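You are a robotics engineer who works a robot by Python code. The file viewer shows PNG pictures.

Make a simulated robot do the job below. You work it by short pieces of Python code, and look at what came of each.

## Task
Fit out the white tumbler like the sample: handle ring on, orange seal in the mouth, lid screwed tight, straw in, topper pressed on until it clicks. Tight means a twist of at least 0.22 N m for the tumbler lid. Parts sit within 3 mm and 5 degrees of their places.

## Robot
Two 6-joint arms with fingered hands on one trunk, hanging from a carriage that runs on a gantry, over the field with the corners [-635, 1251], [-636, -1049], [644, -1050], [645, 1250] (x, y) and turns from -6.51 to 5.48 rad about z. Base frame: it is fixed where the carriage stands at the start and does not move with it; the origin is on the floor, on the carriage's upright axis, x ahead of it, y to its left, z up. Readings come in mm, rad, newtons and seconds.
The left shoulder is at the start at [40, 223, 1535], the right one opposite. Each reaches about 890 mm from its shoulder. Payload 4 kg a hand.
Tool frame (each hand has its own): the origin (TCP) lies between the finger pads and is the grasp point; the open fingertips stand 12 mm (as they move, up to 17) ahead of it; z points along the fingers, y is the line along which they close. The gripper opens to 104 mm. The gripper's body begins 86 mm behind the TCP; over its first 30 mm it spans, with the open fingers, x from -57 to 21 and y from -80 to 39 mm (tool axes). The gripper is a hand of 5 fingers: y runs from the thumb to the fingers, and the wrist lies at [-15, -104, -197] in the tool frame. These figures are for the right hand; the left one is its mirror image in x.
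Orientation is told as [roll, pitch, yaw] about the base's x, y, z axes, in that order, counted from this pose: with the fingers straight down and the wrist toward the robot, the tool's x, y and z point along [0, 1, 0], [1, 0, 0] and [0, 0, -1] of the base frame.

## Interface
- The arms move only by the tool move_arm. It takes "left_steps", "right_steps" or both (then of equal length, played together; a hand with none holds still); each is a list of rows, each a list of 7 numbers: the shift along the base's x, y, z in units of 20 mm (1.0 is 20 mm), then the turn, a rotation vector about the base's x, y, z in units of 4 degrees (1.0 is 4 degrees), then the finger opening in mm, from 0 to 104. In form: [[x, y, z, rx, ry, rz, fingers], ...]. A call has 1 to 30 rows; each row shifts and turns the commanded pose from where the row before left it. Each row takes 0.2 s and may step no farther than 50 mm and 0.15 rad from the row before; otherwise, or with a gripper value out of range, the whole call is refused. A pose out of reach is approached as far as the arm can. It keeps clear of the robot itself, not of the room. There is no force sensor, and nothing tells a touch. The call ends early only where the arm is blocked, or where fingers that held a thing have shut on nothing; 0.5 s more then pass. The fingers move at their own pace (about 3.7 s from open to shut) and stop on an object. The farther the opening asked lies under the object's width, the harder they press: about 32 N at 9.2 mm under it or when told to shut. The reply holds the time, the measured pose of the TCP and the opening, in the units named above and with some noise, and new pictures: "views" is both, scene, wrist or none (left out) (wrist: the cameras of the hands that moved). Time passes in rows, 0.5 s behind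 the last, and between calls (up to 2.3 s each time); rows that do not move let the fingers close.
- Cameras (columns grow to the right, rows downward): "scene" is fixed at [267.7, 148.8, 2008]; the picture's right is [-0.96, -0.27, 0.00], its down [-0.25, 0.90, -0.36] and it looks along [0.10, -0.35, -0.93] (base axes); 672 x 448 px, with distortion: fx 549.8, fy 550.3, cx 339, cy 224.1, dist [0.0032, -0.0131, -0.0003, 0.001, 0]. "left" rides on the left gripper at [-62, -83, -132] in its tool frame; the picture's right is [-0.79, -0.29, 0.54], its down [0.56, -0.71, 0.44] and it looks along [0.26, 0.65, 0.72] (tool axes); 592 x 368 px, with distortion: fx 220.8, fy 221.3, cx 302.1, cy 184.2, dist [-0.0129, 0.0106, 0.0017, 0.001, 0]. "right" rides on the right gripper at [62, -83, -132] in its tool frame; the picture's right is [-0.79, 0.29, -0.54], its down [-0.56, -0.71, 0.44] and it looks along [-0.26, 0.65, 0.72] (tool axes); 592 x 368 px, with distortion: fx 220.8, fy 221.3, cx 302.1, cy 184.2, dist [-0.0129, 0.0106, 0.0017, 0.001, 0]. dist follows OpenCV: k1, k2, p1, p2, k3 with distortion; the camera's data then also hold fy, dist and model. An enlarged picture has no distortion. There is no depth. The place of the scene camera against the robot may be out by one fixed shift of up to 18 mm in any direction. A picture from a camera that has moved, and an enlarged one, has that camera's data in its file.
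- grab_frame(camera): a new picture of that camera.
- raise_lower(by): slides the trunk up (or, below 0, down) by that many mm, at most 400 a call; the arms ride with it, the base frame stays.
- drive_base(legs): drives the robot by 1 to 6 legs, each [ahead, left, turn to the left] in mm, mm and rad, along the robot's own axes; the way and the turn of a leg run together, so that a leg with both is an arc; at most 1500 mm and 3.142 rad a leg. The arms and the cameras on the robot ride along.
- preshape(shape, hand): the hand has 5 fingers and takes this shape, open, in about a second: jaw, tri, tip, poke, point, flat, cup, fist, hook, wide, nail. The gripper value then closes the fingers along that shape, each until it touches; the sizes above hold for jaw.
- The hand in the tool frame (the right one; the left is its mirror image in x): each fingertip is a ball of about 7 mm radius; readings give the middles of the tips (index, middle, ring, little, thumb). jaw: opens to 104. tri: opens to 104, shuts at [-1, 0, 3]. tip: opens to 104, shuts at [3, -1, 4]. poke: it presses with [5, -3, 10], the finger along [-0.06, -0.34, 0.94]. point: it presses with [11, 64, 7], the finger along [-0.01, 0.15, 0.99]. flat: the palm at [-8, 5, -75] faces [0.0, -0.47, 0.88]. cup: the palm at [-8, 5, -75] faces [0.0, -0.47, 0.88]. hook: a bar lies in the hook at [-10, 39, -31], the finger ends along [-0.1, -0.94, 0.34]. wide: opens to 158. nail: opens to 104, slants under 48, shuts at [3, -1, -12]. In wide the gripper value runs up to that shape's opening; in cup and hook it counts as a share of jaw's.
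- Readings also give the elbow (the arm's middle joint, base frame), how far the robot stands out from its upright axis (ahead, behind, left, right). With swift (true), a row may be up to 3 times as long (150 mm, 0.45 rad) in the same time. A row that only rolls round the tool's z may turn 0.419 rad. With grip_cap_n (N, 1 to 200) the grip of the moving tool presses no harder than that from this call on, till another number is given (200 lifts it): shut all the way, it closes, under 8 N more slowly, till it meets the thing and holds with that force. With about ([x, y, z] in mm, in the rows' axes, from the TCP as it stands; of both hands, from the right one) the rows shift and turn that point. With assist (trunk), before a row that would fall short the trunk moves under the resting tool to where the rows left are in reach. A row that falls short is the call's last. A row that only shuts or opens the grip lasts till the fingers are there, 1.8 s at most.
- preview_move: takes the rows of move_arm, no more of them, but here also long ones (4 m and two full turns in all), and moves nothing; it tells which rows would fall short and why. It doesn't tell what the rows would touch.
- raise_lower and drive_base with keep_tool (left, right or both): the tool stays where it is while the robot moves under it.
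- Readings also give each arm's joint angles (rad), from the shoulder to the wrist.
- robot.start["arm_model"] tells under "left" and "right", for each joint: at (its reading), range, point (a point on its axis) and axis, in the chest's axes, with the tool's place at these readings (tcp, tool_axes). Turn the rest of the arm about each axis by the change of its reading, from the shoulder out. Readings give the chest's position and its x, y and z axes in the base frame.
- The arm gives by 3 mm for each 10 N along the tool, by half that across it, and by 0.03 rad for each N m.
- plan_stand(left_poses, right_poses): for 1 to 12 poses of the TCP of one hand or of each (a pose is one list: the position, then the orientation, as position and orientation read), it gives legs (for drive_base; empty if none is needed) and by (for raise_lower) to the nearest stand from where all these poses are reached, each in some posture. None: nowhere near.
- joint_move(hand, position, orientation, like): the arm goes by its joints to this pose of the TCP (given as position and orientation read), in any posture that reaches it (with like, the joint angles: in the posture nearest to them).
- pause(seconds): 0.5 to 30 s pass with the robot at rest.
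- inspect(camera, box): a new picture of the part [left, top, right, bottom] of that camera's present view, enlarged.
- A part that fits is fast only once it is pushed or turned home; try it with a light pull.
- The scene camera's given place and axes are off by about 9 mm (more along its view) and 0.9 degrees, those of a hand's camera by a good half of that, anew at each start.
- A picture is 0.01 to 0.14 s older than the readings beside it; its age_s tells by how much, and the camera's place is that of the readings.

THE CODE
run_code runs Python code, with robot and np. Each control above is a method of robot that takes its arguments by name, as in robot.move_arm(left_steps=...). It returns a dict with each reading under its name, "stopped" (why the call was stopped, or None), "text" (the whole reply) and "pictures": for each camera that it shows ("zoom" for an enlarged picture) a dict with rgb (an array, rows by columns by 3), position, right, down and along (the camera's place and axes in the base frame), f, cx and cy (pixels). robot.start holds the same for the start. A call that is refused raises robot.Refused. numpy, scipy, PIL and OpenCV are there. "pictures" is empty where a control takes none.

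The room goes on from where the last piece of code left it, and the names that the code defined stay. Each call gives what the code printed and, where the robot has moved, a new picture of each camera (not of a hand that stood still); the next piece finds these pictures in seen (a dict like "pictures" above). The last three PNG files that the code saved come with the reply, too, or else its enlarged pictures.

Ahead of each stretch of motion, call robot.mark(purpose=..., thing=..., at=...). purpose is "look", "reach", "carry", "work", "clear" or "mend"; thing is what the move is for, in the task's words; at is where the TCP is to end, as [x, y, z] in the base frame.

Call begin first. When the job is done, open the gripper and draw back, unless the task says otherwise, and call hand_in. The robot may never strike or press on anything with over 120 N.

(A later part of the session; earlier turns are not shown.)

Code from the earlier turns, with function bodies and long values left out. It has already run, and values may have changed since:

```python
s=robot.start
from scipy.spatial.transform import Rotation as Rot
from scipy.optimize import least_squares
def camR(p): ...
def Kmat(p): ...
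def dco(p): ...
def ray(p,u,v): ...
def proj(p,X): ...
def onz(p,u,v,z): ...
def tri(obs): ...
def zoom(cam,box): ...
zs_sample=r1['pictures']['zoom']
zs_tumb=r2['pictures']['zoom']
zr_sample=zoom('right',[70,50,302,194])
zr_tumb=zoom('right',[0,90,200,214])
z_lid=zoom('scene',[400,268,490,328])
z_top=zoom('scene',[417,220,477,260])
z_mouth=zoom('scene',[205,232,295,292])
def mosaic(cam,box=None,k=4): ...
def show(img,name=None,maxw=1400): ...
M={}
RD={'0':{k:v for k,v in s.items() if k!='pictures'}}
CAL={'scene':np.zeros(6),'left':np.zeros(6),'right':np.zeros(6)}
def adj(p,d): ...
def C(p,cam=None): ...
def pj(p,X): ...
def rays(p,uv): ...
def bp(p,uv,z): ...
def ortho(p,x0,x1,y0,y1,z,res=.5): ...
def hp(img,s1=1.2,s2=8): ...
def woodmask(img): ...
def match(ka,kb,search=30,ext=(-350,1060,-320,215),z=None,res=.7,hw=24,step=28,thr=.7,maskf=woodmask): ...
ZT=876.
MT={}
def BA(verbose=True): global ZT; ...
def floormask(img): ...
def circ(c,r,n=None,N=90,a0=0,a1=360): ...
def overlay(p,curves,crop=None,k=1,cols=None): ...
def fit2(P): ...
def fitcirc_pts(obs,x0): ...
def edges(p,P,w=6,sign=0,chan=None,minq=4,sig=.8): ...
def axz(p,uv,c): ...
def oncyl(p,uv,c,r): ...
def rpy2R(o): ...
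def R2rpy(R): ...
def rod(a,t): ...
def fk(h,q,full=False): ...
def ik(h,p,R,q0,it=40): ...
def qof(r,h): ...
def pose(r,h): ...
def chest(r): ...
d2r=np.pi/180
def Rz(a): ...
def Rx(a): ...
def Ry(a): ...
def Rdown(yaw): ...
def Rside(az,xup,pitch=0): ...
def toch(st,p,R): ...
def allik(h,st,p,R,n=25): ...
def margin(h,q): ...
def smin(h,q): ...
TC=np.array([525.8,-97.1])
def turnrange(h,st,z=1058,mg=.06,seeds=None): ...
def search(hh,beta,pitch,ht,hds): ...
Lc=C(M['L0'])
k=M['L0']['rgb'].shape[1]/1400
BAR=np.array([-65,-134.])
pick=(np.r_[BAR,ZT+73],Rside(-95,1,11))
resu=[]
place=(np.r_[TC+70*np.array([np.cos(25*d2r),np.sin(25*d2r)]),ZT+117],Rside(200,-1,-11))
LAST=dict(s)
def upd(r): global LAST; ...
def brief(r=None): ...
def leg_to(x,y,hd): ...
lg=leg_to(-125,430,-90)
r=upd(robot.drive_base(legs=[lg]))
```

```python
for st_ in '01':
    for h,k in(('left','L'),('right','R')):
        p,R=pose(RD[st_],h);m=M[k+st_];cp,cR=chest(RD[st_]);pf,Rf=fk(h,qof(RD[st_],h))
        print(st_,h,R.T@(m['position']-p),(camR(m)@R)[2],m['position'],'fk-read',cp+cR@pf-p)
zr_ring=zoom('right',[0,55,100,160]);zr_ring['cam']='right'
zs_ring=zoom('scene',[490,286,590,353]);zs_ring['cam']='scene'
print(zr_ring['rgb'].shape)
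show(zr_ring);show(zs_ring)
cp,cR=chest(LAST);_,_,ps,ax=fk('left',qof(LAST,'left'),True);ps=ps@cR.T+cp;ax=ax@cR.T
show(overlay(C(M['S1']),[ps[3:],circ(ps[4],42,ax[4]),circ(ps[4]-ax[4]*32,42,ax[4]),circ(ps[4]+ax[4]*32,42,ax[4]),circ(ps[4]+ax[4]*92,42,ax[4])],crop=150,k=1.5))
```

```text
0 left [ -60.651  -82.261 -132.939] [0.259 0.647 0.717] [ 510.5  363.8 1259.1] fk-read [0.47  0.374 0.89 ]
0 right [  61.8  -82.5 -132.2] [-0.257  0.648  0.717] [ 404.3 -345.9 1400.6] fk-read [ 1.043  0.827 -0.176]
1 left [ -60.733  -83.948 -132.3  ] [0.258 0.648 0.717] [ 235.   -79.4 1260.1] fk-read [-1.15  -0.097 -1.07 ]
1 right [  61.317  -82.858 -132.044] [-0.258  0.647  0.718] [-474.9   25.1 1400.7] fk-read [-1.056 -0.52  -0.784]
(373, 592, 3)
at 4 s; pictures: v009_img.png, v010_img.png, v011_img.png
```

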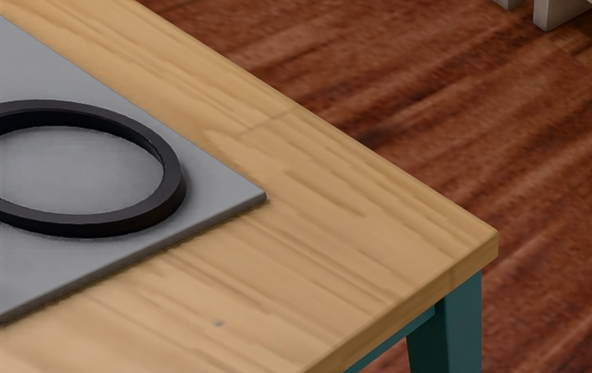

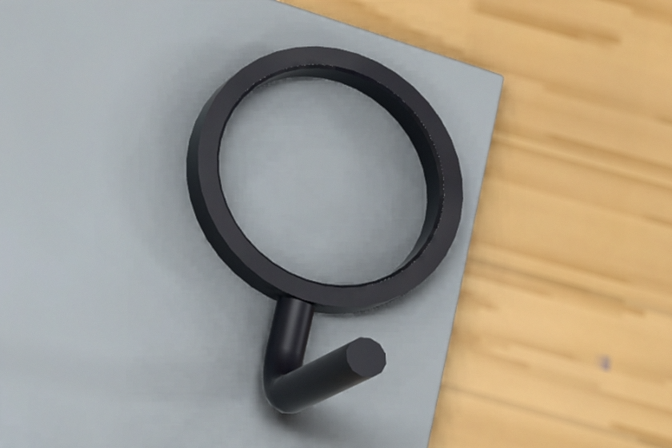

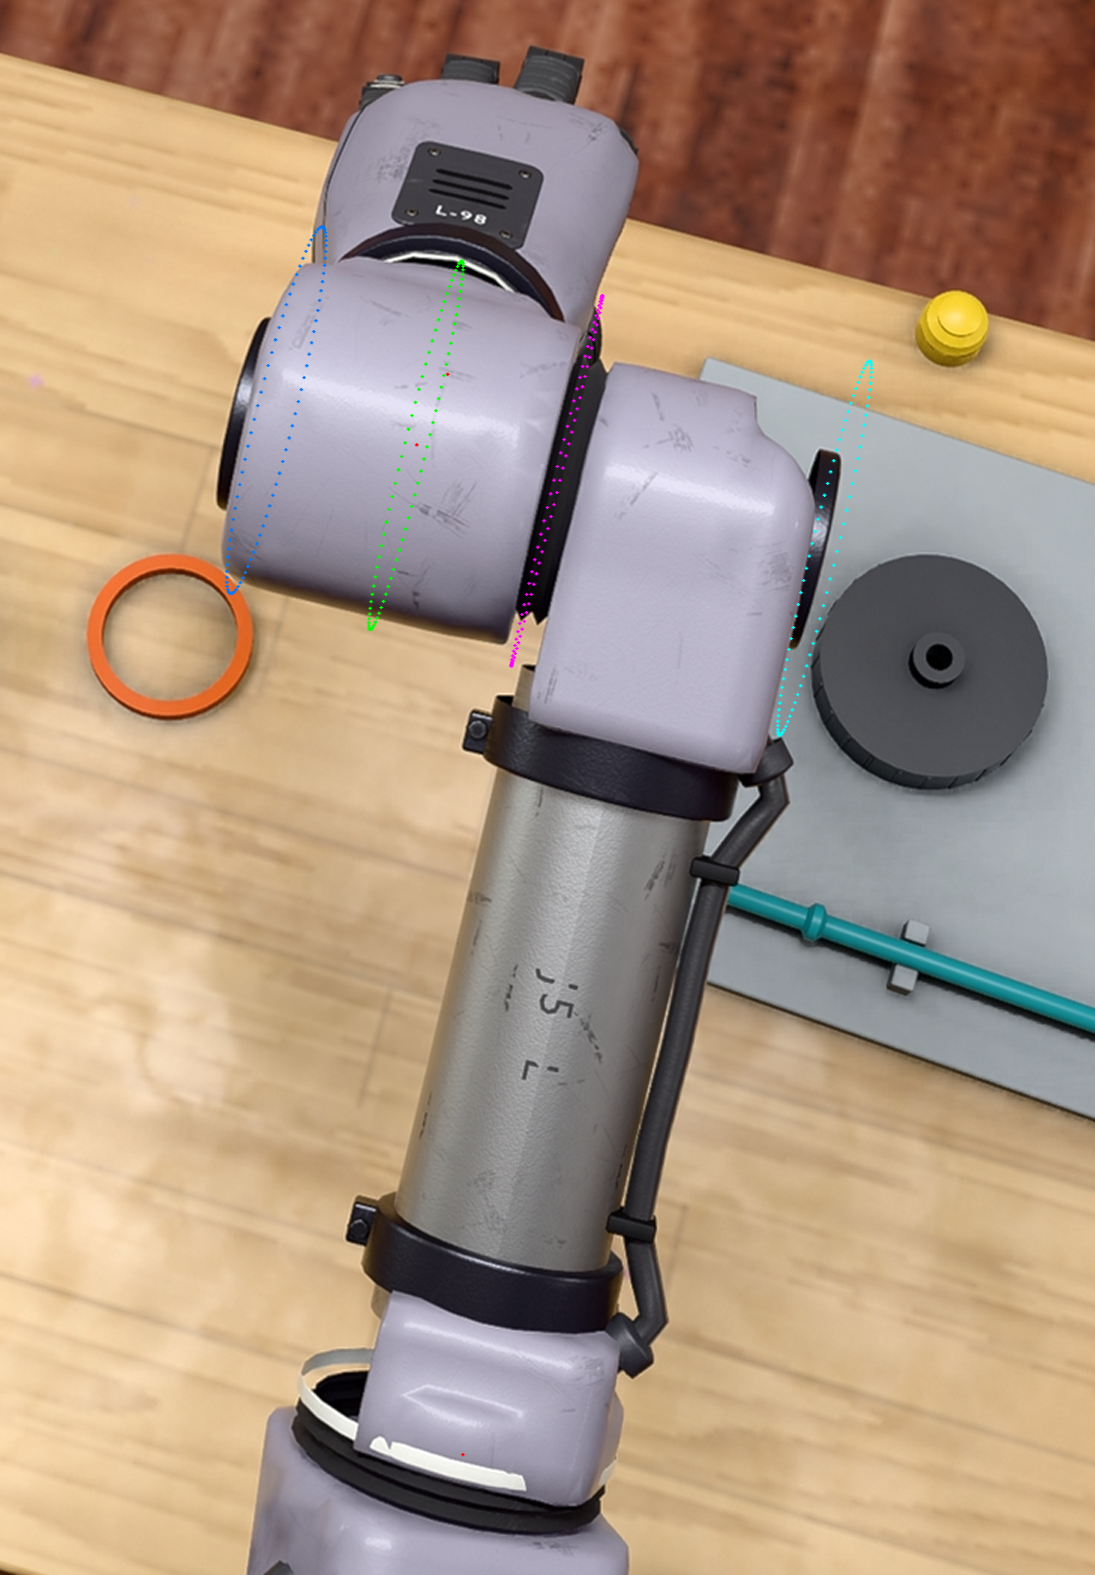

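```python
A,B=C(zs_ring),C(zr_ring)
ro,e=fitcirc_pts([(A,[(198,165),(320,46),(463,190),(335,305),(235,83),(425,90),(235,258)]),(B,[(30,100),(130,119),(180,170),(150,210),(85,223),(10,212)])],[-64,-204,873,41]);print('ring out',ro,e)
ri,e=fitcirc_pts([(A,[(219,165),(320,65),(443,190),(335,286),(245,240),(410,252)]),(B,[(30,109),(120,124),(164,170),(130,205),(80,212),(10,201)])],[-64,-204,873,34]);print('ring in',ri,e)
print('mat corner',tri([(A,502,75),(B,266,193)]))
for z in(935,940,945,950): print(z,bp(A,np.array([(366,357.5)],float),z),fit2(bp(A,np.array([(346,355),(364,338),(386,358),(368,377)],float),z)))
print('arm',bp(A,np.array([(296,300),(286,360),(283,395),(278,300),(314,305)],float),ZT+3+7))
print('side edges')
for z in(870,880,890):print(z,bp(A,np.array([(290,412),(274,377)],float),z))
L1=C(M['L1']);show(M['L1']['rgb'][300:1400,900:],'L1')
```

```text
ring out [ -67.034 -197.958  878.233   41.252] 0.3841080151830809
ring in [ -66.765 -198.241  878.236   34.872] 0.23326147718597312
mat corner (array([-119.307, -250.305,  863.901]), [0.03544050869145563, 0.035440508691563316])
935 [[ -68.521 -128.64   935.   ]] [ -68.535 -128.659    5.773]
940 [[ -66.953 -127.295  940.   ]] [ -66.967 -127.314    5.746]
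945 [[ -65.385 -125.95   945.   ]] [ -65.399 -125.969    5.72 ]
950 [[ -63.817 -124.605  950.   ]] [ -63.831 -124.624    5.693]
arm [[ -65.61  -158.203  868.398]
 [ -65.552 -138.717  868.398]
 [ -66.364 -127.706  868.398]
 [ -60.185 -156.604  868.398]
 [ -71.279 -158.243  868.398]]
side edges
870 [[ -68.803 -122.73   870.   ]
 [ -62.328 -132.019  870.   ]]
880 [[ -65.842 -120.243  880.   ]
 [ -59.423 -129.452  880.   ]]
890 [[ -62.88  -117.756  890.   ]
 [ -56.518 -126.884  890.   ]]
at 4 s; pictures: v012_L1.png
```

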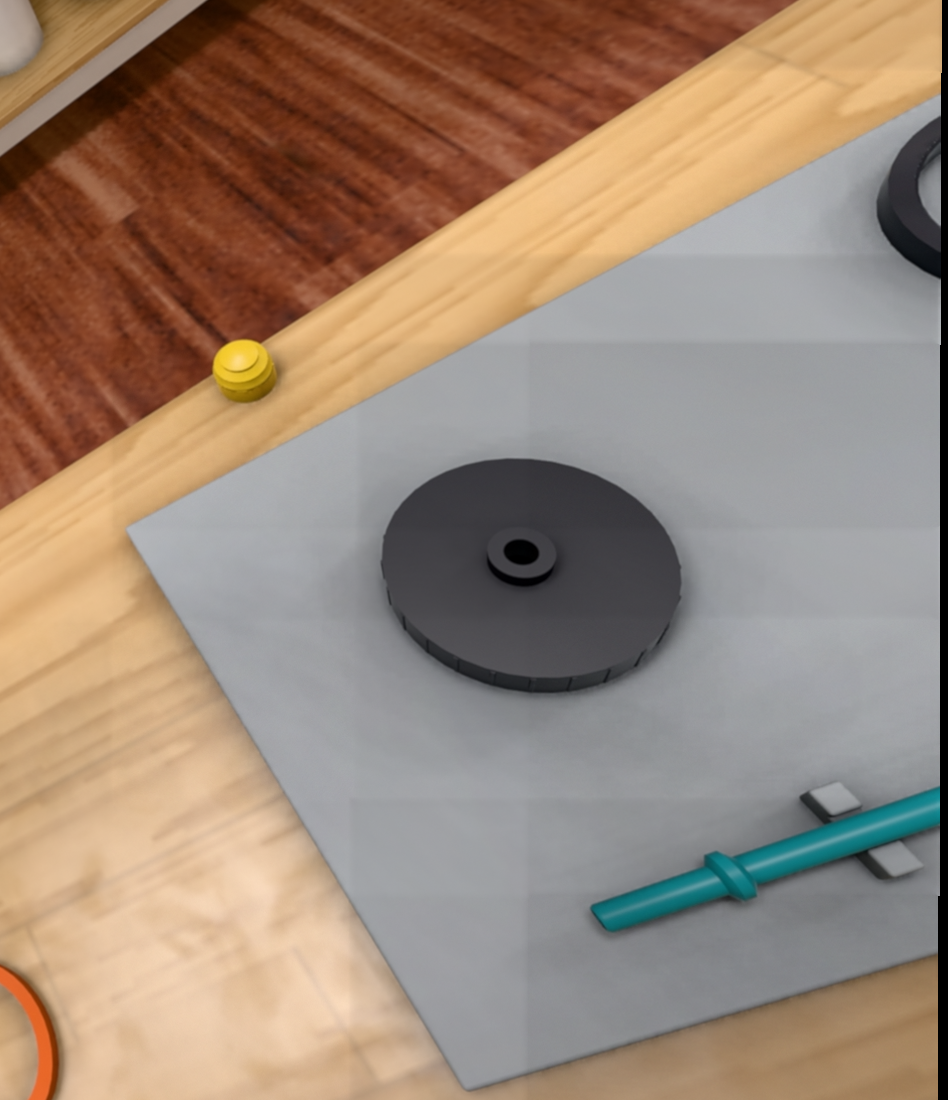

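```python
from scipy.spatial.transform import Slerp
from scipy.ndimage import gaussian_filter1d
def refit():
    global TC,ZRIM,ZSH,SC,SEAL,LID,TOP
    a,b=C(z_mouth),C(zr_tumb)
    rim,e=fitcirc_pts([(a,[(164,170),(300,42),(435,170),(300,300)]),(b,[(20,23),(100,42),(156,97),(130,138),(30,161)])],[520,-100,1050,35])
    sho,e=fitcirc_pts([(a,[(172,240),(310,345),(462,200),(430,115)]),(b,[(165,102),(183,135),(150,178),(40,206)])],[520,-100,1030,40])
    sl,e=fitcirc_pts([(C(zs_sample),[(122,150),(215,70),(296,145),(205,222)]),(C(zr_sample),[(215,105),(255,71),(354,138),(318,172),(250,152)])],[680,-220,1070,40])
    TC=rim[:2];ZRIM=rim[2];ZSH=sho[2];SC=sl[:2]
    SEAL=fit2(bp(C(zs_tumb),np.array([(458,328),(527,261),(595,328),(527,395)],float),ZT+4))[:2]
    LID=fit2(bp(C(z_lid),np.array([(181,210),(322,72),(463,210),(322,349)],float),ZT+27))[:2]
    TOP=fit2(bp(C(z_top),np.array([(258,235),(280,280),(325,294),(370,275)],float),ZT))[:2]
    print('rim',rim,'sho',sho,'sample',SC,'seal',SEAL,'lid',LID,'topper',TOP)
refit()
MOUNT={}; MS={'left':[],'right':[]}
def addmount(h,r,pic):
    p,R=pose(r,h); MS[h].append((R.T@(np.array(pic['position'])-p),camR(pic)@R))
    MOUNT[h]=(np.mean([m[0] for m in MS[h]],0),Rot.from_matrix([m[1] for m in MS[h]]).mean().as_matrix())
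for st_ in '01':
    for h,k in(('left','L'),('right','R')): addmount(h,RD[st_],M[k+st_])
def toolof(pic,h=None):
    h=h or pic['cam']; R=camR(pic).T@MOUNT[h][1]; return np.array(pic['position'])-R@MOUNT[h][0],R
def now(h): return toolof(robot.grab_frame(camera=h)['pictures'][h],h)
def stand(r=None):
    cp,cR=chest(r or LAST); return (cp[0],cp[1],np.degrees(np.arctan2(cR[1,0],cR[0,0])),cp[2])
def rv(R): return Rot.from_matrix(R).as_rotvec()
def path(wps,v=42,w=.13,blend=.8,n=None,ramp=2.):
    """wps: (p,R,opening[,speed factor of the leg that ends here]); returns the poses of the rows"""
    P=np.array([a[0] for a in wps],float);Q=Rot.from_matrix([a[1] for a in wps]);G=np.array([a[2] for a in wps],float)
    d=[max(np.linalg.norm(P[i+1]-P[i])/v,(Q[i+1]*Q[i].inv()).magnitude()/w,1e-3)/(wps[i+1][3] if len(wps[i+1])>3 else 1) for i in range(len(P)-1)]
    u=np.r_[0,np.cumsum(d)];uu=np.linspace(0,u[-1],600)
    q=Slerp(u,Q)(uu).as_quat()
    for i in range(1,600):
        if q[i]@q[i-1]<0:q[i]*=-1
    X=np.c_[np.array([np.interp(uu,u,P[:,i]) for i in range(3)]).T,q,np.interp(uu,u,G)]
    if blend and len(P)>2:
        X=gaussian_filter1d(np.r_[2*X[0]-X[:0:-1],X,2*X[-1]-X[-2::-1]],min(blend/uu[1],120),axis=0)[599:1199]
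    n=n or int(np.ceil(u[-1]+min(ramp,max(u[-1],.5))));t=np.linspace(0,n,n*20+1);sp=np.minimum(1,np.minimum(t,n-t)/ramp+.05);c=np.r_[0,np.cumsum((sp[1:]+sp[:-1])/2)];c=(c/c[-1]*u[-1])[::20]
    Y=np.array([np.interp(c,uu,X[:,i]) for i in range(8)]).T
    return [(y[:3],Rot.from_quat(y[3:7]).as_matrix(),y[7]) for y in Y]
def rows(ps): return [[*map(float,(b[0]-a[0])/20),*map(float,rv(b[1]@a[1].T)/d2r/4),float(np.clip(b[2],0,104))] for a,b in zip(ps[:-1],ps[1:])]
def spheres(h,st,q,g):
    p,R,ps,ax=fk(h,q,True);Q=Rz(st[2]);o=np.array([st[0],st[1],st[3]]);p=Q@p+o;R=Q@R;ps=ps@Q.T+o;ax=ax@Q.T
    m=1 if h=='right' else -1;y=g/2+7
    T=[('index',8,y,4,7),('middle',-10,y,4,7),('ringf',-30,y,0,7),('little',-52,y,-14,7),('thumb',0,-y,3,7),('kn',12,y/2+32,-30,11),('kn',-12,y/2+35,-35,11),('kn',-48,y/2+28,-42,11),('th',2,-y/2-20,-35,12),('th',5,-38,-80,20),
       ('palm',2,22,-78,21),('palm',-38,22,-78,21),('palm',0,-15,-108,22),('palm',-36,-15,-108,22),('hand',-15,-55,-135,36),('cam',64,-89,-139,18)]
    out=[(n_,p+R@[m*x,y_,z],r_) for n_,x,y_,z,r_ in T]
    off=ps[3]+ax[3]*((ps[4]-ps[3])@ax[3])
    out+=[('wrist',ps[4],53),('wrist2',off,48),('roll',ps[5],38),('elbow',ps[2],58)]+[('fore',off+(ps[3]-off)*f,38) for f in(.25,.5,.75,1,1.2)]
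    return out
def cyl(c,r,z0,z1): return lambda P:np.hypot(max(np.linalg.norm(P[:2]-c)-r,0),max(P[2]-z1,z0-P[2],0))
def box(lo,hi): return lambda P:np.linalg.norm(np.maximum(np.maximum(np.array(lo)-P,P-np.array(hi)),0))
OBS=dict(table=box([-215,-322,0],[1090,205,ZT]),mat=box([-122,-275,0],[255,-35,ZT+5]),tumbler=cyl(TC,37,0,ZRIM),sample=cyl(SC,43,0,1092),stop=cyl(SC,13,0,1161),shandle=cyl(SC+[60,37],10,980,1075),board=cyl(SC,82,0,883),lid=cyl(LID,41,0,895),topper=cyl(TOP,13,0,884),straw=box([-68,-88,0],[195,-50,884]))
def dry(h,ps,st=None,q=None,skip=(),verbose=False):
    st=st or stand();q=qof(LAST,h) if q is None else q;best={};mg=9;emax=0;dq=0
    for i,(p,R,g) in enumerate(ps):
        q2,e=ik(h,*toch(st,p,R),q);dq=max(dq,abs(q2-q).max()) if i else 0;q=q2;mg=min(mg,margin(h,q));emax=max(emax,e)
        if verbose: print(i,p.round(),q.round(2),round(e,4))
        for n_,c,r_ in spheres(h,st,q,g):
            for k,f in OBS.items():
                if k in skip: continue
                d=f(c)-r_
                if d<best.get(k,(60,))[0]: best[k]=(round(float(d),1),n_,i)
    print(h,len(ps)-1,'rows; ik err %.4f margin %.2f dq %.2f'%(emax,mg,dq),'q',q.round(2),best);return q
BAR=np.array([-64.8,-125.7]);RC=np.array([-66.9,-198.1])
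Rg=Rside(-97,1,8);pg=np.r_[BAR,ZT+74]
p0,R0=now('left');print(p0)
st=list(stand());st[3]-=165;p0=p0-[0,0,165]
pre=pg-Rg[:,2]*60+[0,0,25]
ps=path([(p0,R0,104),(np.array([110,-90,1000.]),Slerp([0,1],Rot.from_matrix([R0,Rg]))(.55).as_matrix(),70),(pre,Rg,45)])
q=dry('left',ps,st,verbose=True);q=dry('left',path([(pre,Rg,45),(pg,Rg,45)]),st,q)
```

```text
rim [ 522.992  -93.75  1058.275   33.431] sho [ 522.831  -93.277 1031.091   36.8  ] sample [ 680.705 -197.021] seal [ 399.465 -112.161] lid [ 135.461 -172.386] topper [ 154.074 -305.161]
[ 295.636 -162.463 1127.429]
0 [ 296. -162.  962.] [ 0.39  0.41  1.51  0.41 -1.25 -0.03] 0.0
1 [ 290. -160.  964.] [ 0.36  0.4   1.54  0.4  -1.24 -0.04] 0.0
2 [ 274. -154.  967.] [ 0.3   0.38  1.63  0.37 -1.21 -0.09] 0.0
3 [ 254. -146.  971.] [ 0.24  0.34  1.73  0.33 -1.16 -0.16] 0.0
4 [ 235. -139.  975.] [ 0.17  0.3   1.81  0.29 -1.11 -0.24] 0.0
5 [ 215. -131.  979.] [ 0.12  0.26  1.88  0.27 -1.06 -0.34] 0.0
6 [ 196. -123.  983.] [ 0.06  0.21  1.94  0.25 -1.01 -0.46] 0.0
7 [ 176. -116.  987.] [ 0.01  0.16  2.    0.25 -0.96 -0.6 ] 0.0
8 [ 156. -108.  991.] [-0.03  0.11  2.04  0.26 -0.91 -0.75] 0.0001
9 [ 137. -101.  994.] [-0.08  0.06  2.09  0.3  -0.86 -0.91] 0.0001
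10 [117. -94. 997.] [-0.12  0.02  2.12  0.36 -0.83 -1.1 ] 0.0
11 [ 96. -89. 996.] [-0.15 -0.03  2.14  0.43 -0.79 -1.3 ] 0.0
12 [ 74. -85. 993.] [-0.18 -0.06  2.14  0.53 -0.77 -1.51] 0.0
13 [ 53. -82. 988.] [-0.2  -0.09  2.13  0.64 -0.75 -1.73] 0.0001
14 [ 31. -79. 984.] [-0.22 -0.11  2.11  0.75 -0.76 -1.94] 0.0001
15 [ 10. -76. 979.] [-0.23 -0.13  2.09  0.85 -0.77 -2.15] 0.0001
16 [-12. -73. 975.] [-0.23 -0.14  2.07  0.95 -0.8  -2.34] 0.0001
17 [-34. -70. 971.] [-0.22 -0.16  2.04  1.02 -0.84 -2.52] 0.0
18 [-51. -68. 967.] [-0.22 -0.17  2.01  1.06 -0.88 -2.65] 0.0
19 [-58. -67. 966.] [-0.21 -0.18  2.    1.08 -0.9  -2.7 ] 0.0
left 19 rows; ik err 0.0001 margin 0.22 dq 0.22 q [-0.21 -0.18  2.    1.08 -0.9  -2.7 ] {'table': (45.3, 'cam', 19)}
left 4 rows; ik err 0.0000 margin 0.21 dq 0.10 q [-0.03 -0.14  1.72  1.16 -0.83 -2.79] {'table': (12.0, 'cam', 4), 'straw': (34.6, 'th', 4), 'mat': (32.5, 'cam', 4)}
at 4 s; pictures: none, as the robot has not moved
```

```python
CMD={}
def sync(h): 
    p,R=now(h);CMD[h]=(p,R,CMD[h][2] if h in CMD else LAST[h+'_opening'])
def play(left=None,right=None,**kw):
    d={h:rows(ps) for h,ps in(('left',left),('right',right)) if ps is not None};n=max(len(v) for v in d.values())
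    for h in d: d[h]+=[[0.]*6+[d[h][-1][6]]]*(n-len(d[h]))
    r=upd(robot.move_arm(**{h+'_steps':v for h,v in d.items()},views='wrist',**kw))
    for h,ps in(('left',left),('right',right)):
        if ps is None: continue
        CMD[h]=ps[-1];addmount(h,r,r['pictures'][h]);p,R=toolof(r['pictures'][h],h)
        print(h,'at',p.round(1),'err',(p-CMD[h][0]).round(2),'rot err mrad',(rv(R@CMD[h][1].T)*1000).round(1),'open',r[h+'_opening'],'q',qof(r,h))
    print('t',r['t'],'stopped',r['stopped'],'chest',r['chest position'],{k:v for k,v in r.items() if k not in s and k!='pictures'})
    return r
def preview(left=None,right=None):
    d={h:rows(ps) for h,ps in(('left',left),('right',right)) if ps is not None};n=max(len(v) for v in d.values())
    for h in d: d[h]+=[[0.]*6+[d[h][-1][6]]]*(n-len(d[h]))
    print(robot.preview_move(**{h+'_steps':v for h,v in d.items()})['text'])
robot.mark(purpose='reach',thing='handle ring',at=[float(v) for v in pg])
r=upd(robot.preshape(shape='tri',hand='left'));print(r['left_fingertips'],r['left_opening'])
r=upd(robot.raise_lower(by=-165));brief()
sync('left');sync('right')
ps=path([CMD['left'],(np.array([110,-90,1000.]),Slerp([0,1],Rot.from_matrix([R0,Rg]))(.55).as_matrix(),70),(pre,Rg,40)])
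dry('left',ps);preview(left=ps)
```

```text
[[-10.5, 57.9, 3.2], [9.8, 58.8, 3.9], [25.8, -6.5, -49.5], [42.3, -10.8, -57.2], [-0.4, -59.1, 2.4]] 103.7
t 7.9 stopped None base [-128.8, 430.7, -1.566] chest [-129.4, 428.5, 1371.1]
left [294.8, -162.7, 962.8] [0.0, 0.0, -1.57] 103.7 tri [ 0.389  0.4    1.503  0.407 -1.25  -0.028]
right [-536.7, -58.1, 1104.5] [-0.001, -0.001, -1.571] 103.6 jaw [ 0.168  0.801  2.162  0.691 -1.534  0.41 ]
left 19 rows; ik err 0.0001 margin 0.22 dq 0.22 q [-0.21 -0.18  1.99  1.08 -0.9  -2.7 ] {'table': (45.3, 'cam', 19)}
every row is in reach
left fingertips at the last pose, as now bent (base frame): [[-114.0, -62.0, 954.0], [-115.0, -66.0, 975.0], [-43.0, -18.0, 998.0], [-40.0, -15.0, 1015.0], [3.0, -77.0, 965.0]]
at 8 s; pictures: scene, right, left
```

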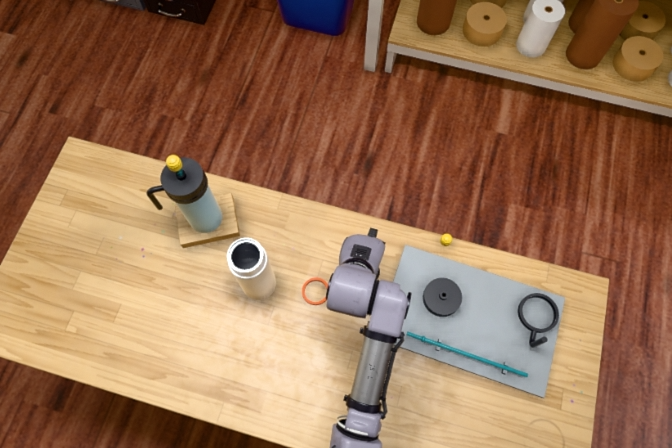

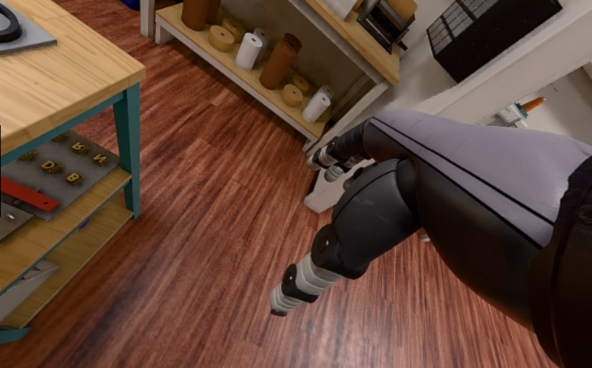

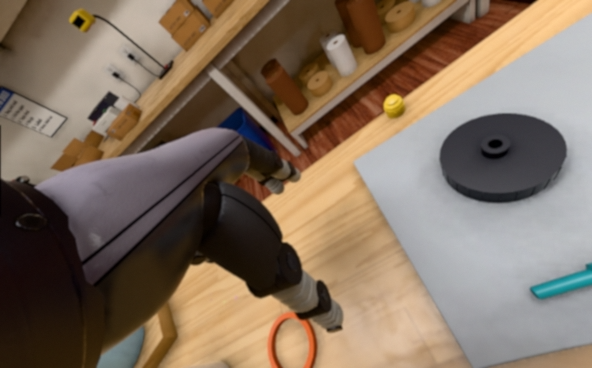

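```python
M['L2']=mosaic('left',[150,0,592,368],4);M['R2']=mosaic('right',[0,0,300,368],4);RD['2']=dict(LAST)
addmount('left',LAST,M['L2']);addmount('right',LAST,M['R2'])
r=play(left=ps)
M['L3']=mosaic('left',[200,0,592,368],4);RD['3']=dict(LAST)
print(r['left_fingertips'])
show(M['L3'],maxw=1000)
```

```text
left at [-55.9 -68.4 964.5] err [ 1.65 -1.68 -1.26] rot err mrad [-3.1  2.7  2. ] open 39.1 q [-0.208 -0.175  1.984  1.089 -0.892 -2.707]
t 12.2 stopped None chest [-129.3, 428.6, 1371.0] {"left joints allow a turn about the tool's z of": [0.0, -1.222]}
[[-7.7, 27.8, 3.7], [10.2, 27.4, 3.7], [25.4, -6.9, -56.0], [41.9, -9.2, -62.0], [-0.3, -27.6, 4.4]]
at 12 s; pictures: scene, left, v013_img.png
```

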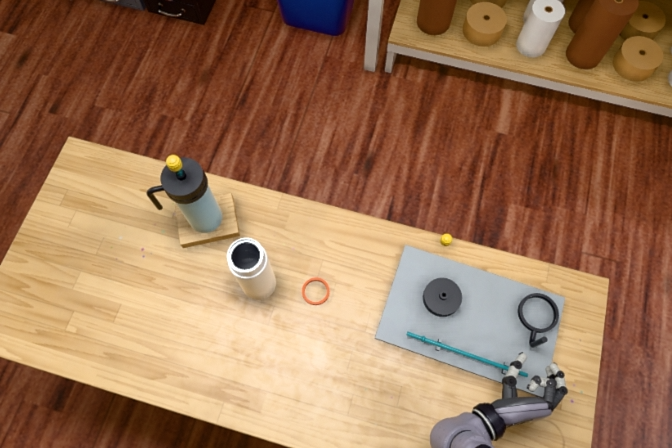

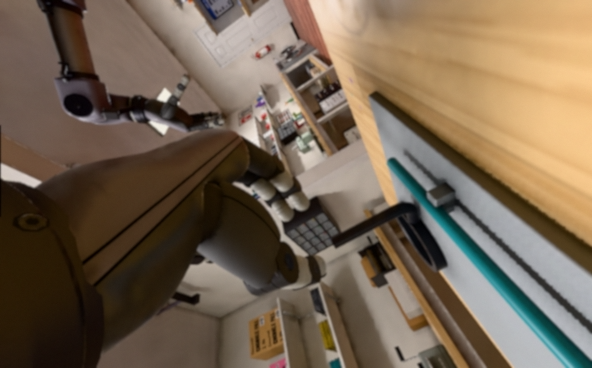

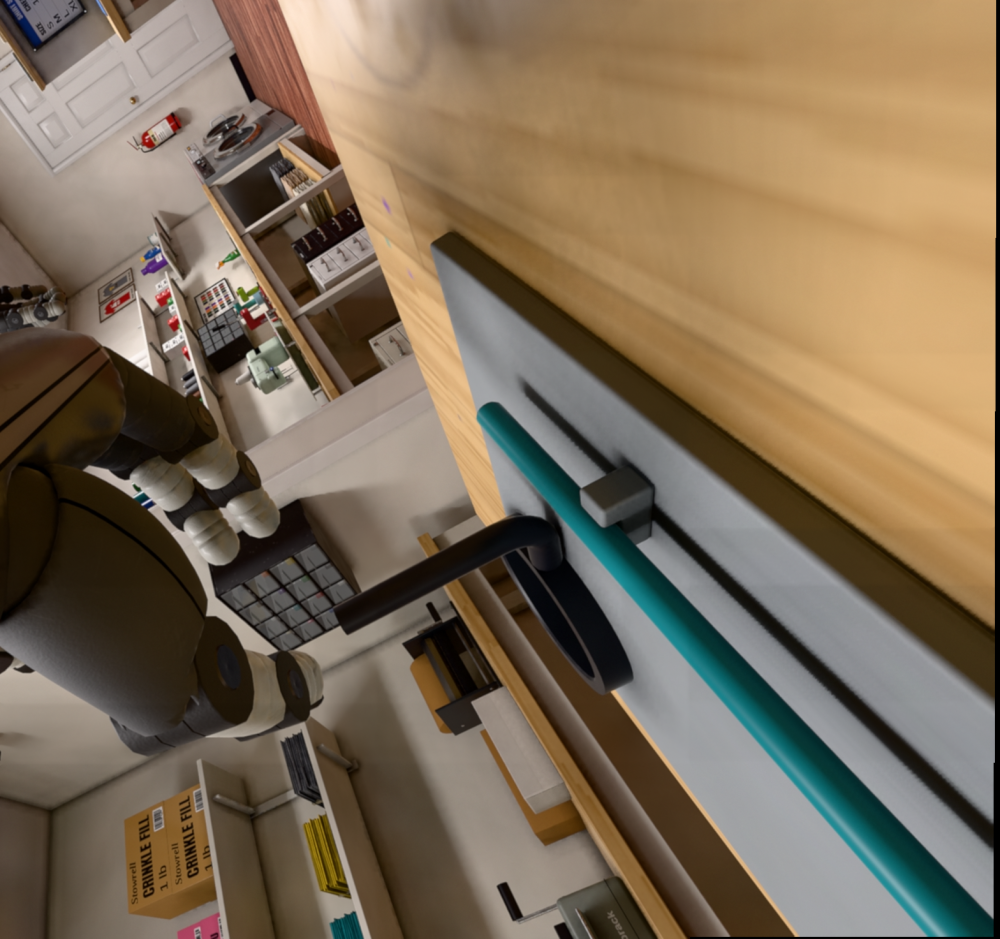

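```python
MT['S0','L2']=match('S0','L2',10)
MT['L1','L2']=match('L1','L2',10)
MT['S1','R2']=match('S1','R2',10)
MT['S1','L3']=match('S1','L3',15,thr=.6,step=14)
MT['S1','R2',0.]=match('S1','R2',20,ext=(-1200,600,-1500,-100),z=0.,res=1.5,maskf=floormask,thr=.6,step=50)
MT['S1','L2',0.]=match('S1','L2',20,ext=(-1200,1000,-1500,-500),z=0.,res=1.5,maskf=floormask,thr=.6,step=50)
M['zs_ring']=zs_ring
S1=C(M['S1']);L3=C(M['L3'])
show(overlay(S1,[np.array([[-110,-35,863.]])],crop=[1280,1400,1560,1660],k=4))
show(overlay(L3,[np.array([[-110,-35,863.]])],crop=[560,280,860,700],k=2.5))
show(overlay(L3,[circ(np.r_[BAR,947],5.7),circ(np.r_[RC,878.2],41.3)],crop=[480,760,1040,1120],k=2))
```

```text
S0 L2 14 11 mean shift [-1.173  0.387  0.   ]
L1 L2 10 8 mean shift [-1.65  0.33  0.  ]
S1 R2 7 7 mean shift [0.571 1.871 0.   ]
S1 L3 few 0
S1 R2 140 140 mean shift [1.766 3.952 0.   ]
S1 L2 30 30 mean shift [-2.713 -1.414  0.   ]
at 12 s; pictures: v014_img.png, v015_img.png, v016_img.png
```

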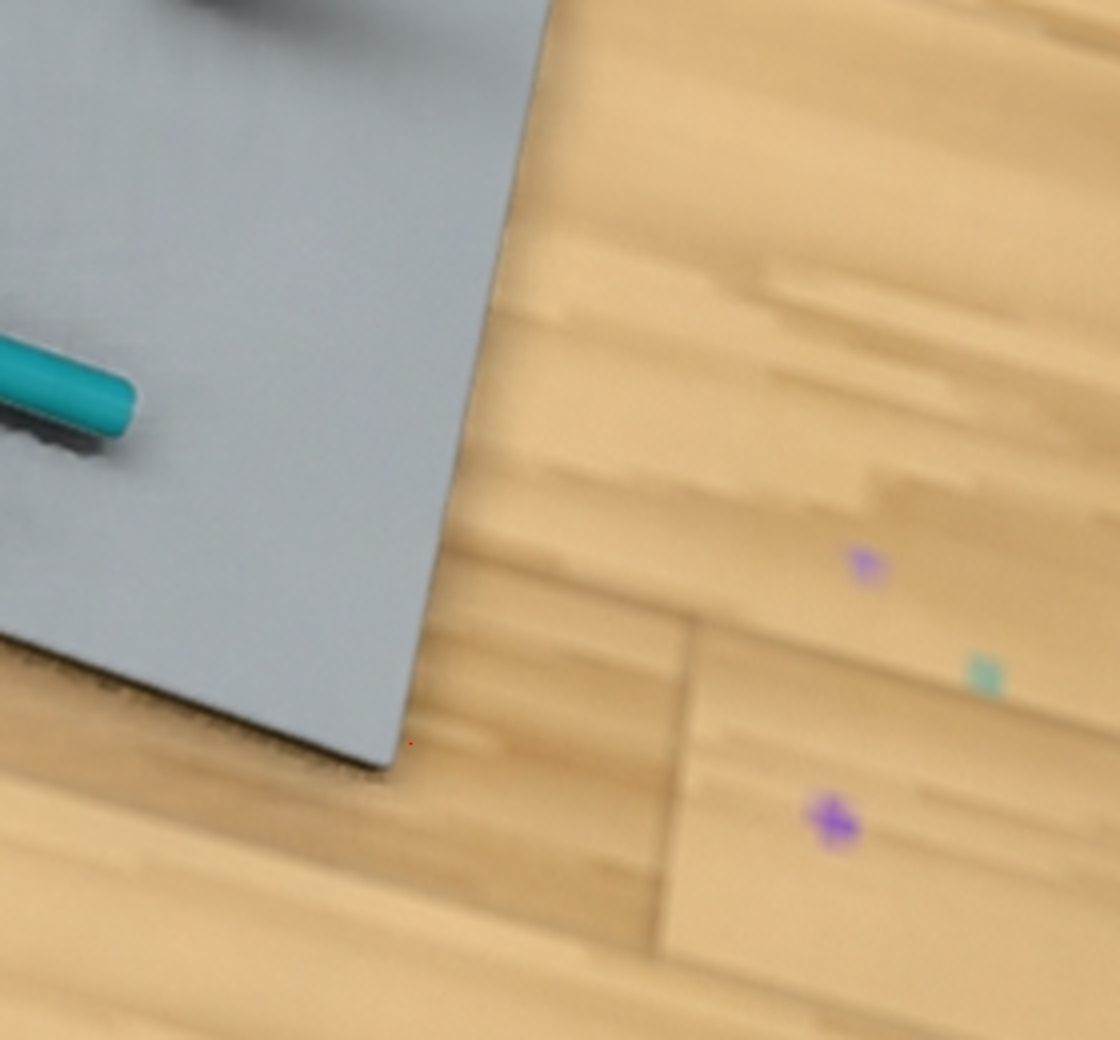

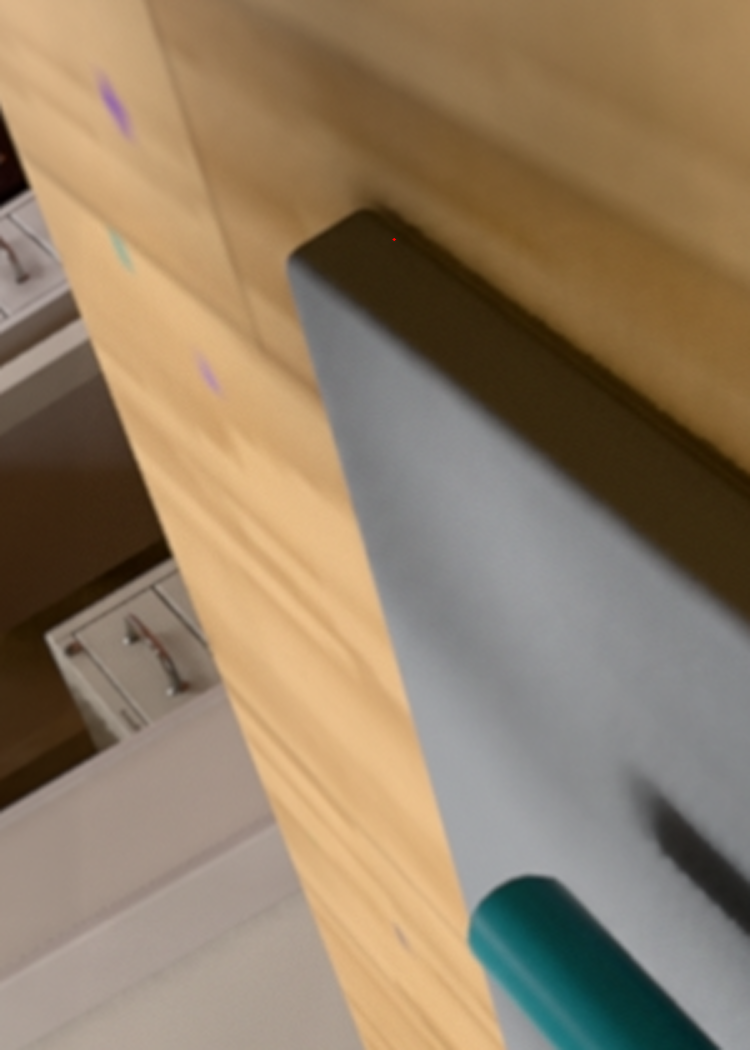

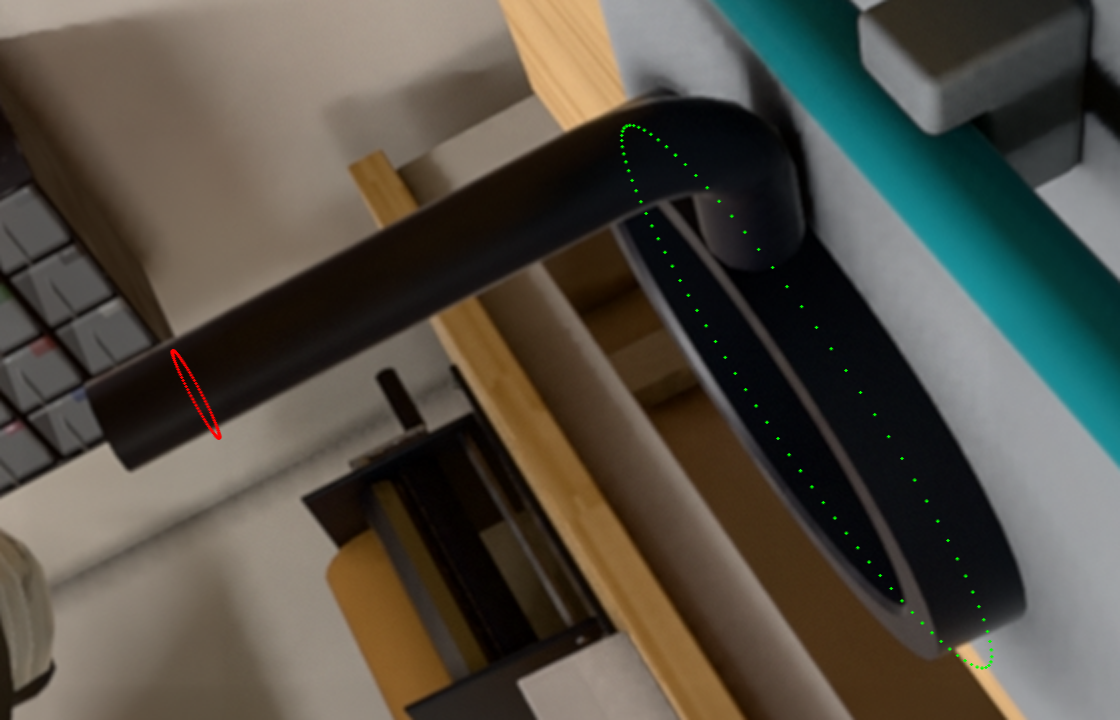

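```python
def un(crop,k,*pts): return (np.array(pts,float)+.5)/k-.5+np.array(crop[:2])
def triq(cams,uvs):
    ds=[rays(c,u)[0] for c,u in zip(cams,uvs)];Ms=[np.eye(3)-np.outer(d,d) for d in ds]
    X=np.linalg.solve(sum(Ms),sum(m@c['position'] for m,c in zip(Ms,cams)));return X,np.concatenate([m@(X-c['position']) for m,c in zip(Ms,cams)])
TR=[]
a_=un([1280,1400],4,(834,822),(986,676),(866,565),(693,620),(389,765));b_=un([560,280],2.5,(114,106),(121,250),(208,373),(257,343),(288,258))
for i in range(5): TR.append((['S1','L3'],[a_[i],b_[i]],i<4))
TR.append((['zs_ring','L3'],[np.array([366,357.5]),un([480,760],2,(106,427))[0]],False))
TR.append((['zs_ring','L3'],[np.array([605,363.]),un([560,280],2.5,(401,935))[0]],True))
def BA(verbose=True):
    global ZT,ZF
    views=sorted({k for ab,m in MT.items() if m is not None for k in ab[:2] if M[k]['cam']!='scene'}|{k for t in TR for k in t[0] if M[k]['cam']!='scene'})
    def unpack(x):
        cal={'scene':x[0:6]*sc,'left':x[6:12]*sh,'right':x[12:18]*sh}; dv={k:x[20+6*i:26+6*i]*sv for i,k in enumerate(views)}
        return cal,dv,860+x[18]*50,x[19]*5
    sc=np.array([.012]*3+[14,14,20]); sh=np.array([.008]*3+[5,5,6]); sv=np.array([.0005]*3+[.25]*3)
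    def res(x,rep=False):
        cal,dv,zt,zf=unpack(x); r=[x]
        cams={k:adj(M[k],cal[M[k]['cam']]+dv.get(k,0)) for k in M if k in views or M[k]['cam']=='scene'}
        for ab,m in MT.items():
            if m is None: continue
            z=zt if len(ab)==2 else zf
            e=(bp(cams[ab[0]],m[0],z)-bp(cams[ab[1]],m[1],z))[:,:2]
            if rep: print(ab,len(e),'rms',np.sqrt((e**2).mean(0)))
            r.append(e.ravel()/(.25 if len(ab)==2 else .6)*min(1,np.sqrt(40/len(e))))
        for ks,uvs,ont in TR:
            X,e=triq([cams[k] for k in ks],uvs); r.append(np.r_[e,(X[2]-zt)*ont]/.25)
            if rep: print(ks,X,abs(e).max().round(2))
        return np.concatenate(r)
    sol=least_squares(res,np.zeros(20+6*len(views)),loss='soft_l1',f_scale=2.)
    cal,dv,ZT,ZF=unpack(sol.x); CAL.update(cal)
    for k in views: M[k]['dv']=dv[k]
    sd=np.sqrt(np.diag(np.linalg.inv(sol.jac.T@sol.jac)))
    if verbose: res(sol.x,True)
    for i,(k,s_) in enumerate([('scene',sc),('left',sh),('right',sh)]): print(k,np.r_[CAL[k][:3]*1000,CAL[k][3:]],'sd',sd[6*i:6*i+6]*s_*[1000,1000,1000,1,1,1])
    for k in views: print(k,dv[k]*[1000,1000,1000,1,1,1])
    print('ZT',ZT,sd[18]*50,'floor',ZF)
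BA()
```

```text
('S0', 'R0') 103 rms [0.209 0.079]
('S0', 'L0') 63 rms [0.084 0.047]
('R0', 'L0') 40 rms [0.08 0.03]
('S0', 'R0', 0.0) 280 rms [0.188 0.217]
('S0', 'L1') 31 rms [0.293 0.113]
('S1', 'R1') 15 rms [0.404 0.061]
('S1', 'R1', 0.0) 470 rms [0.14  0.153]
('S1', 'L1', 0.0) 436 rms [0.13  0.181]
('S0', 'L2') 11 rms [1.006 0.1  ]
('L1', 'L2') 8 rms [0.389 0.097]
('S1', 'R2') 7 rms [0.094 0.084]
('S1', 'R2', 0.0) 140 rms [0.278 0.133]
('S1', 'L2', 0.0) 30 rms [0.181 0.135]
['S1', 'L3'] [-166.994  -38.537  860.451] 0.07
['S1', 'L3'] [-183.462  -61.65   860.333] 0.07
['S1', 'L3'] [-167.163  -71.024  860.3  ] 0.04
['S1', 'L3'] [-146.715  -58.033  860.571] 0.14
['S1', 'L3'] [-109.437  -28.721  867.751] 0.01
['zs_ring', 'L3'] [ -66.187 -121.609  955.3  ] 0.0
['zs_ring', 'L3'] [-168.812 -165.868  860.23 ] 0.02
scene [ -4.944  -2.79    6.471  -6.954   6.092 -19.47 ] sd [0.242 0.534 1.257 0.307 0.784 1.043]
left [-6.961 -5.912 -3.645 -0.382 -2.346 -8.252] sd [0.835 0.693 1.01  0.41  0.609 0.532]
right [ 17.071   4.222 -10.286  -4.434   3.775  -7.29 ] sd [0.808 0.696 1.025 1.028 1.015 0.4  ]
L0 [-1.112 -0.549  0.857  0.009 -0.031 -0.66 ]
L1 [ 0.234  0.358 -0.458  0.516 -0.27   0.031]
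L2 [ 0.528  0.099 -0.191 -0.736  0.266  0.606]
L3 [ 0.024  0.024 -0.061  0.045  0.028 -0.03 ]
R0 [ 0.216 -0.088 -0.052 -0.321 -0.118  0.459]
R1 [ 0.355  0.889 -0.11  -0.24   0.061 -0.239]
R2 [-0.578 -0.677  0.128  1.577  0.064 -0.138]
ZT 860.3714168076955 0.7420984817222704 floor 1.15979025113975
at 12 s; pictures: none, as the robot has not moved
```

```python
for k in('L0','L1','L2','L3','R0','R1','R2'): print(k,M[k]['position'],M[k]['along'].round(4)*1000,RD[k[1]]['chest position'])
for h in MS: print(h,np.array([m[0] for m in MS[h]]))
print(seen['left']['position'],seen['left']['along']*1000)
for i in range(2):
    p=robot.grab_frame(camera='left')['pictures']['left'];print(p['position'],p['along']*1000,p['age_s'])
    p=robot.grab_frame(camera='right')['pictures']['right'];print(p['position'],p['along']*1000,p['age_s'])
refit()
for h,k in(('left','L3'),('right','R2')):
    p,R=toolof(M[k]);print(h,'camera in tool',R.T@(C(M[k])['position']-p))
p,R=toolof(M['L3']);tips=p+np.array(RD['3']['left_fingertips'])@R.T;L3=C(M['L3'])
zh=zoom('scene',[470,330,590,410]);zh['cam']='scene';Z=C(zh)
show(overlay(L3,[circ(t,7,t-L3['position'],N=40) for t in tips[[0,1,4]]],crop=80,k=1.5))
show(overlay(Z,[circ(t,7,t-Z['position'],N=40) for t in tips],k=1.5))
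```

```text
L0 [ 510.5  363.8 1259.1] [ 647.2  258.6 -717.1] [0.7, 0.1, 1535.1]
L1 [ 235.   -79.4 1260.1] [ 258.1 -647.5 -717.1] [-130.5, 428.8, 1534.9]
L2 [ 233.9  -78.8 1095.9] [ 258.2 -648.2 -716.3] [-129.4, 428.5, 1371.1]
L3 [ 43.5  60.4 922.2] [-732.1 -662.2  159.8] [-129.3, 428.6, 1371.0]
R0 [ 404.3 -345.9 1400.6] [ 647.7 -257.4 -717.1] [0.7, 0.1, 1535.1]
R1 [-474.9   25.1 1400.7] [-257.8 -648.1 -716.7] [-130.5, 428.8, 1534.9]
R2 [-472.9   25.8 1235.6] [-257.6 -647.2 -717.4] [-129.4, 428.5, 1371.1]
left [[ -60.651  -82.261 -132.939]
 [ -60.733  -83.948 -132.3  ]
 [ -60.833  -83.948 -133.1  ]
 [ -60.526  -83.21  -132.797]]
right [[  61.8    -82.5   -132.2  ]
 [  61.317  -82.858 -132.044]
 [  63.652  -83.782 -131.248]]
[ 43.5  60.4 922.2] [-732.1 -662.2  159.8]
[ 43.5  60.4 922.2] [-732.1 -662.2  159.8] 0.024
[-473.8   25.3 1234.9] [-258.7 -648.2 -716.2] 0.032
[ 43.5  60.4 922.2] [-732.1 -662.2  159.8] 0.024
[-473.8   25.3 1234.9] [-258.7 -648.2 -716.2] 0.032
rim [ 519.71   -96.869 1060.106   33.461] sho [ 519.595  -96.427 1032.892   36.826] sample [ 676.673 -201.569] seal [ 396.048 -114.152] lid [ 131.57  -172.031] topper [ 149.025 -304.941]
left camera in tool [ -63.852  -86.975 -139.916]
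right camera in tool [  64.278  -91.387 -133.937]
at 12 s; pictures: v017_img.png, v018_img.png
```

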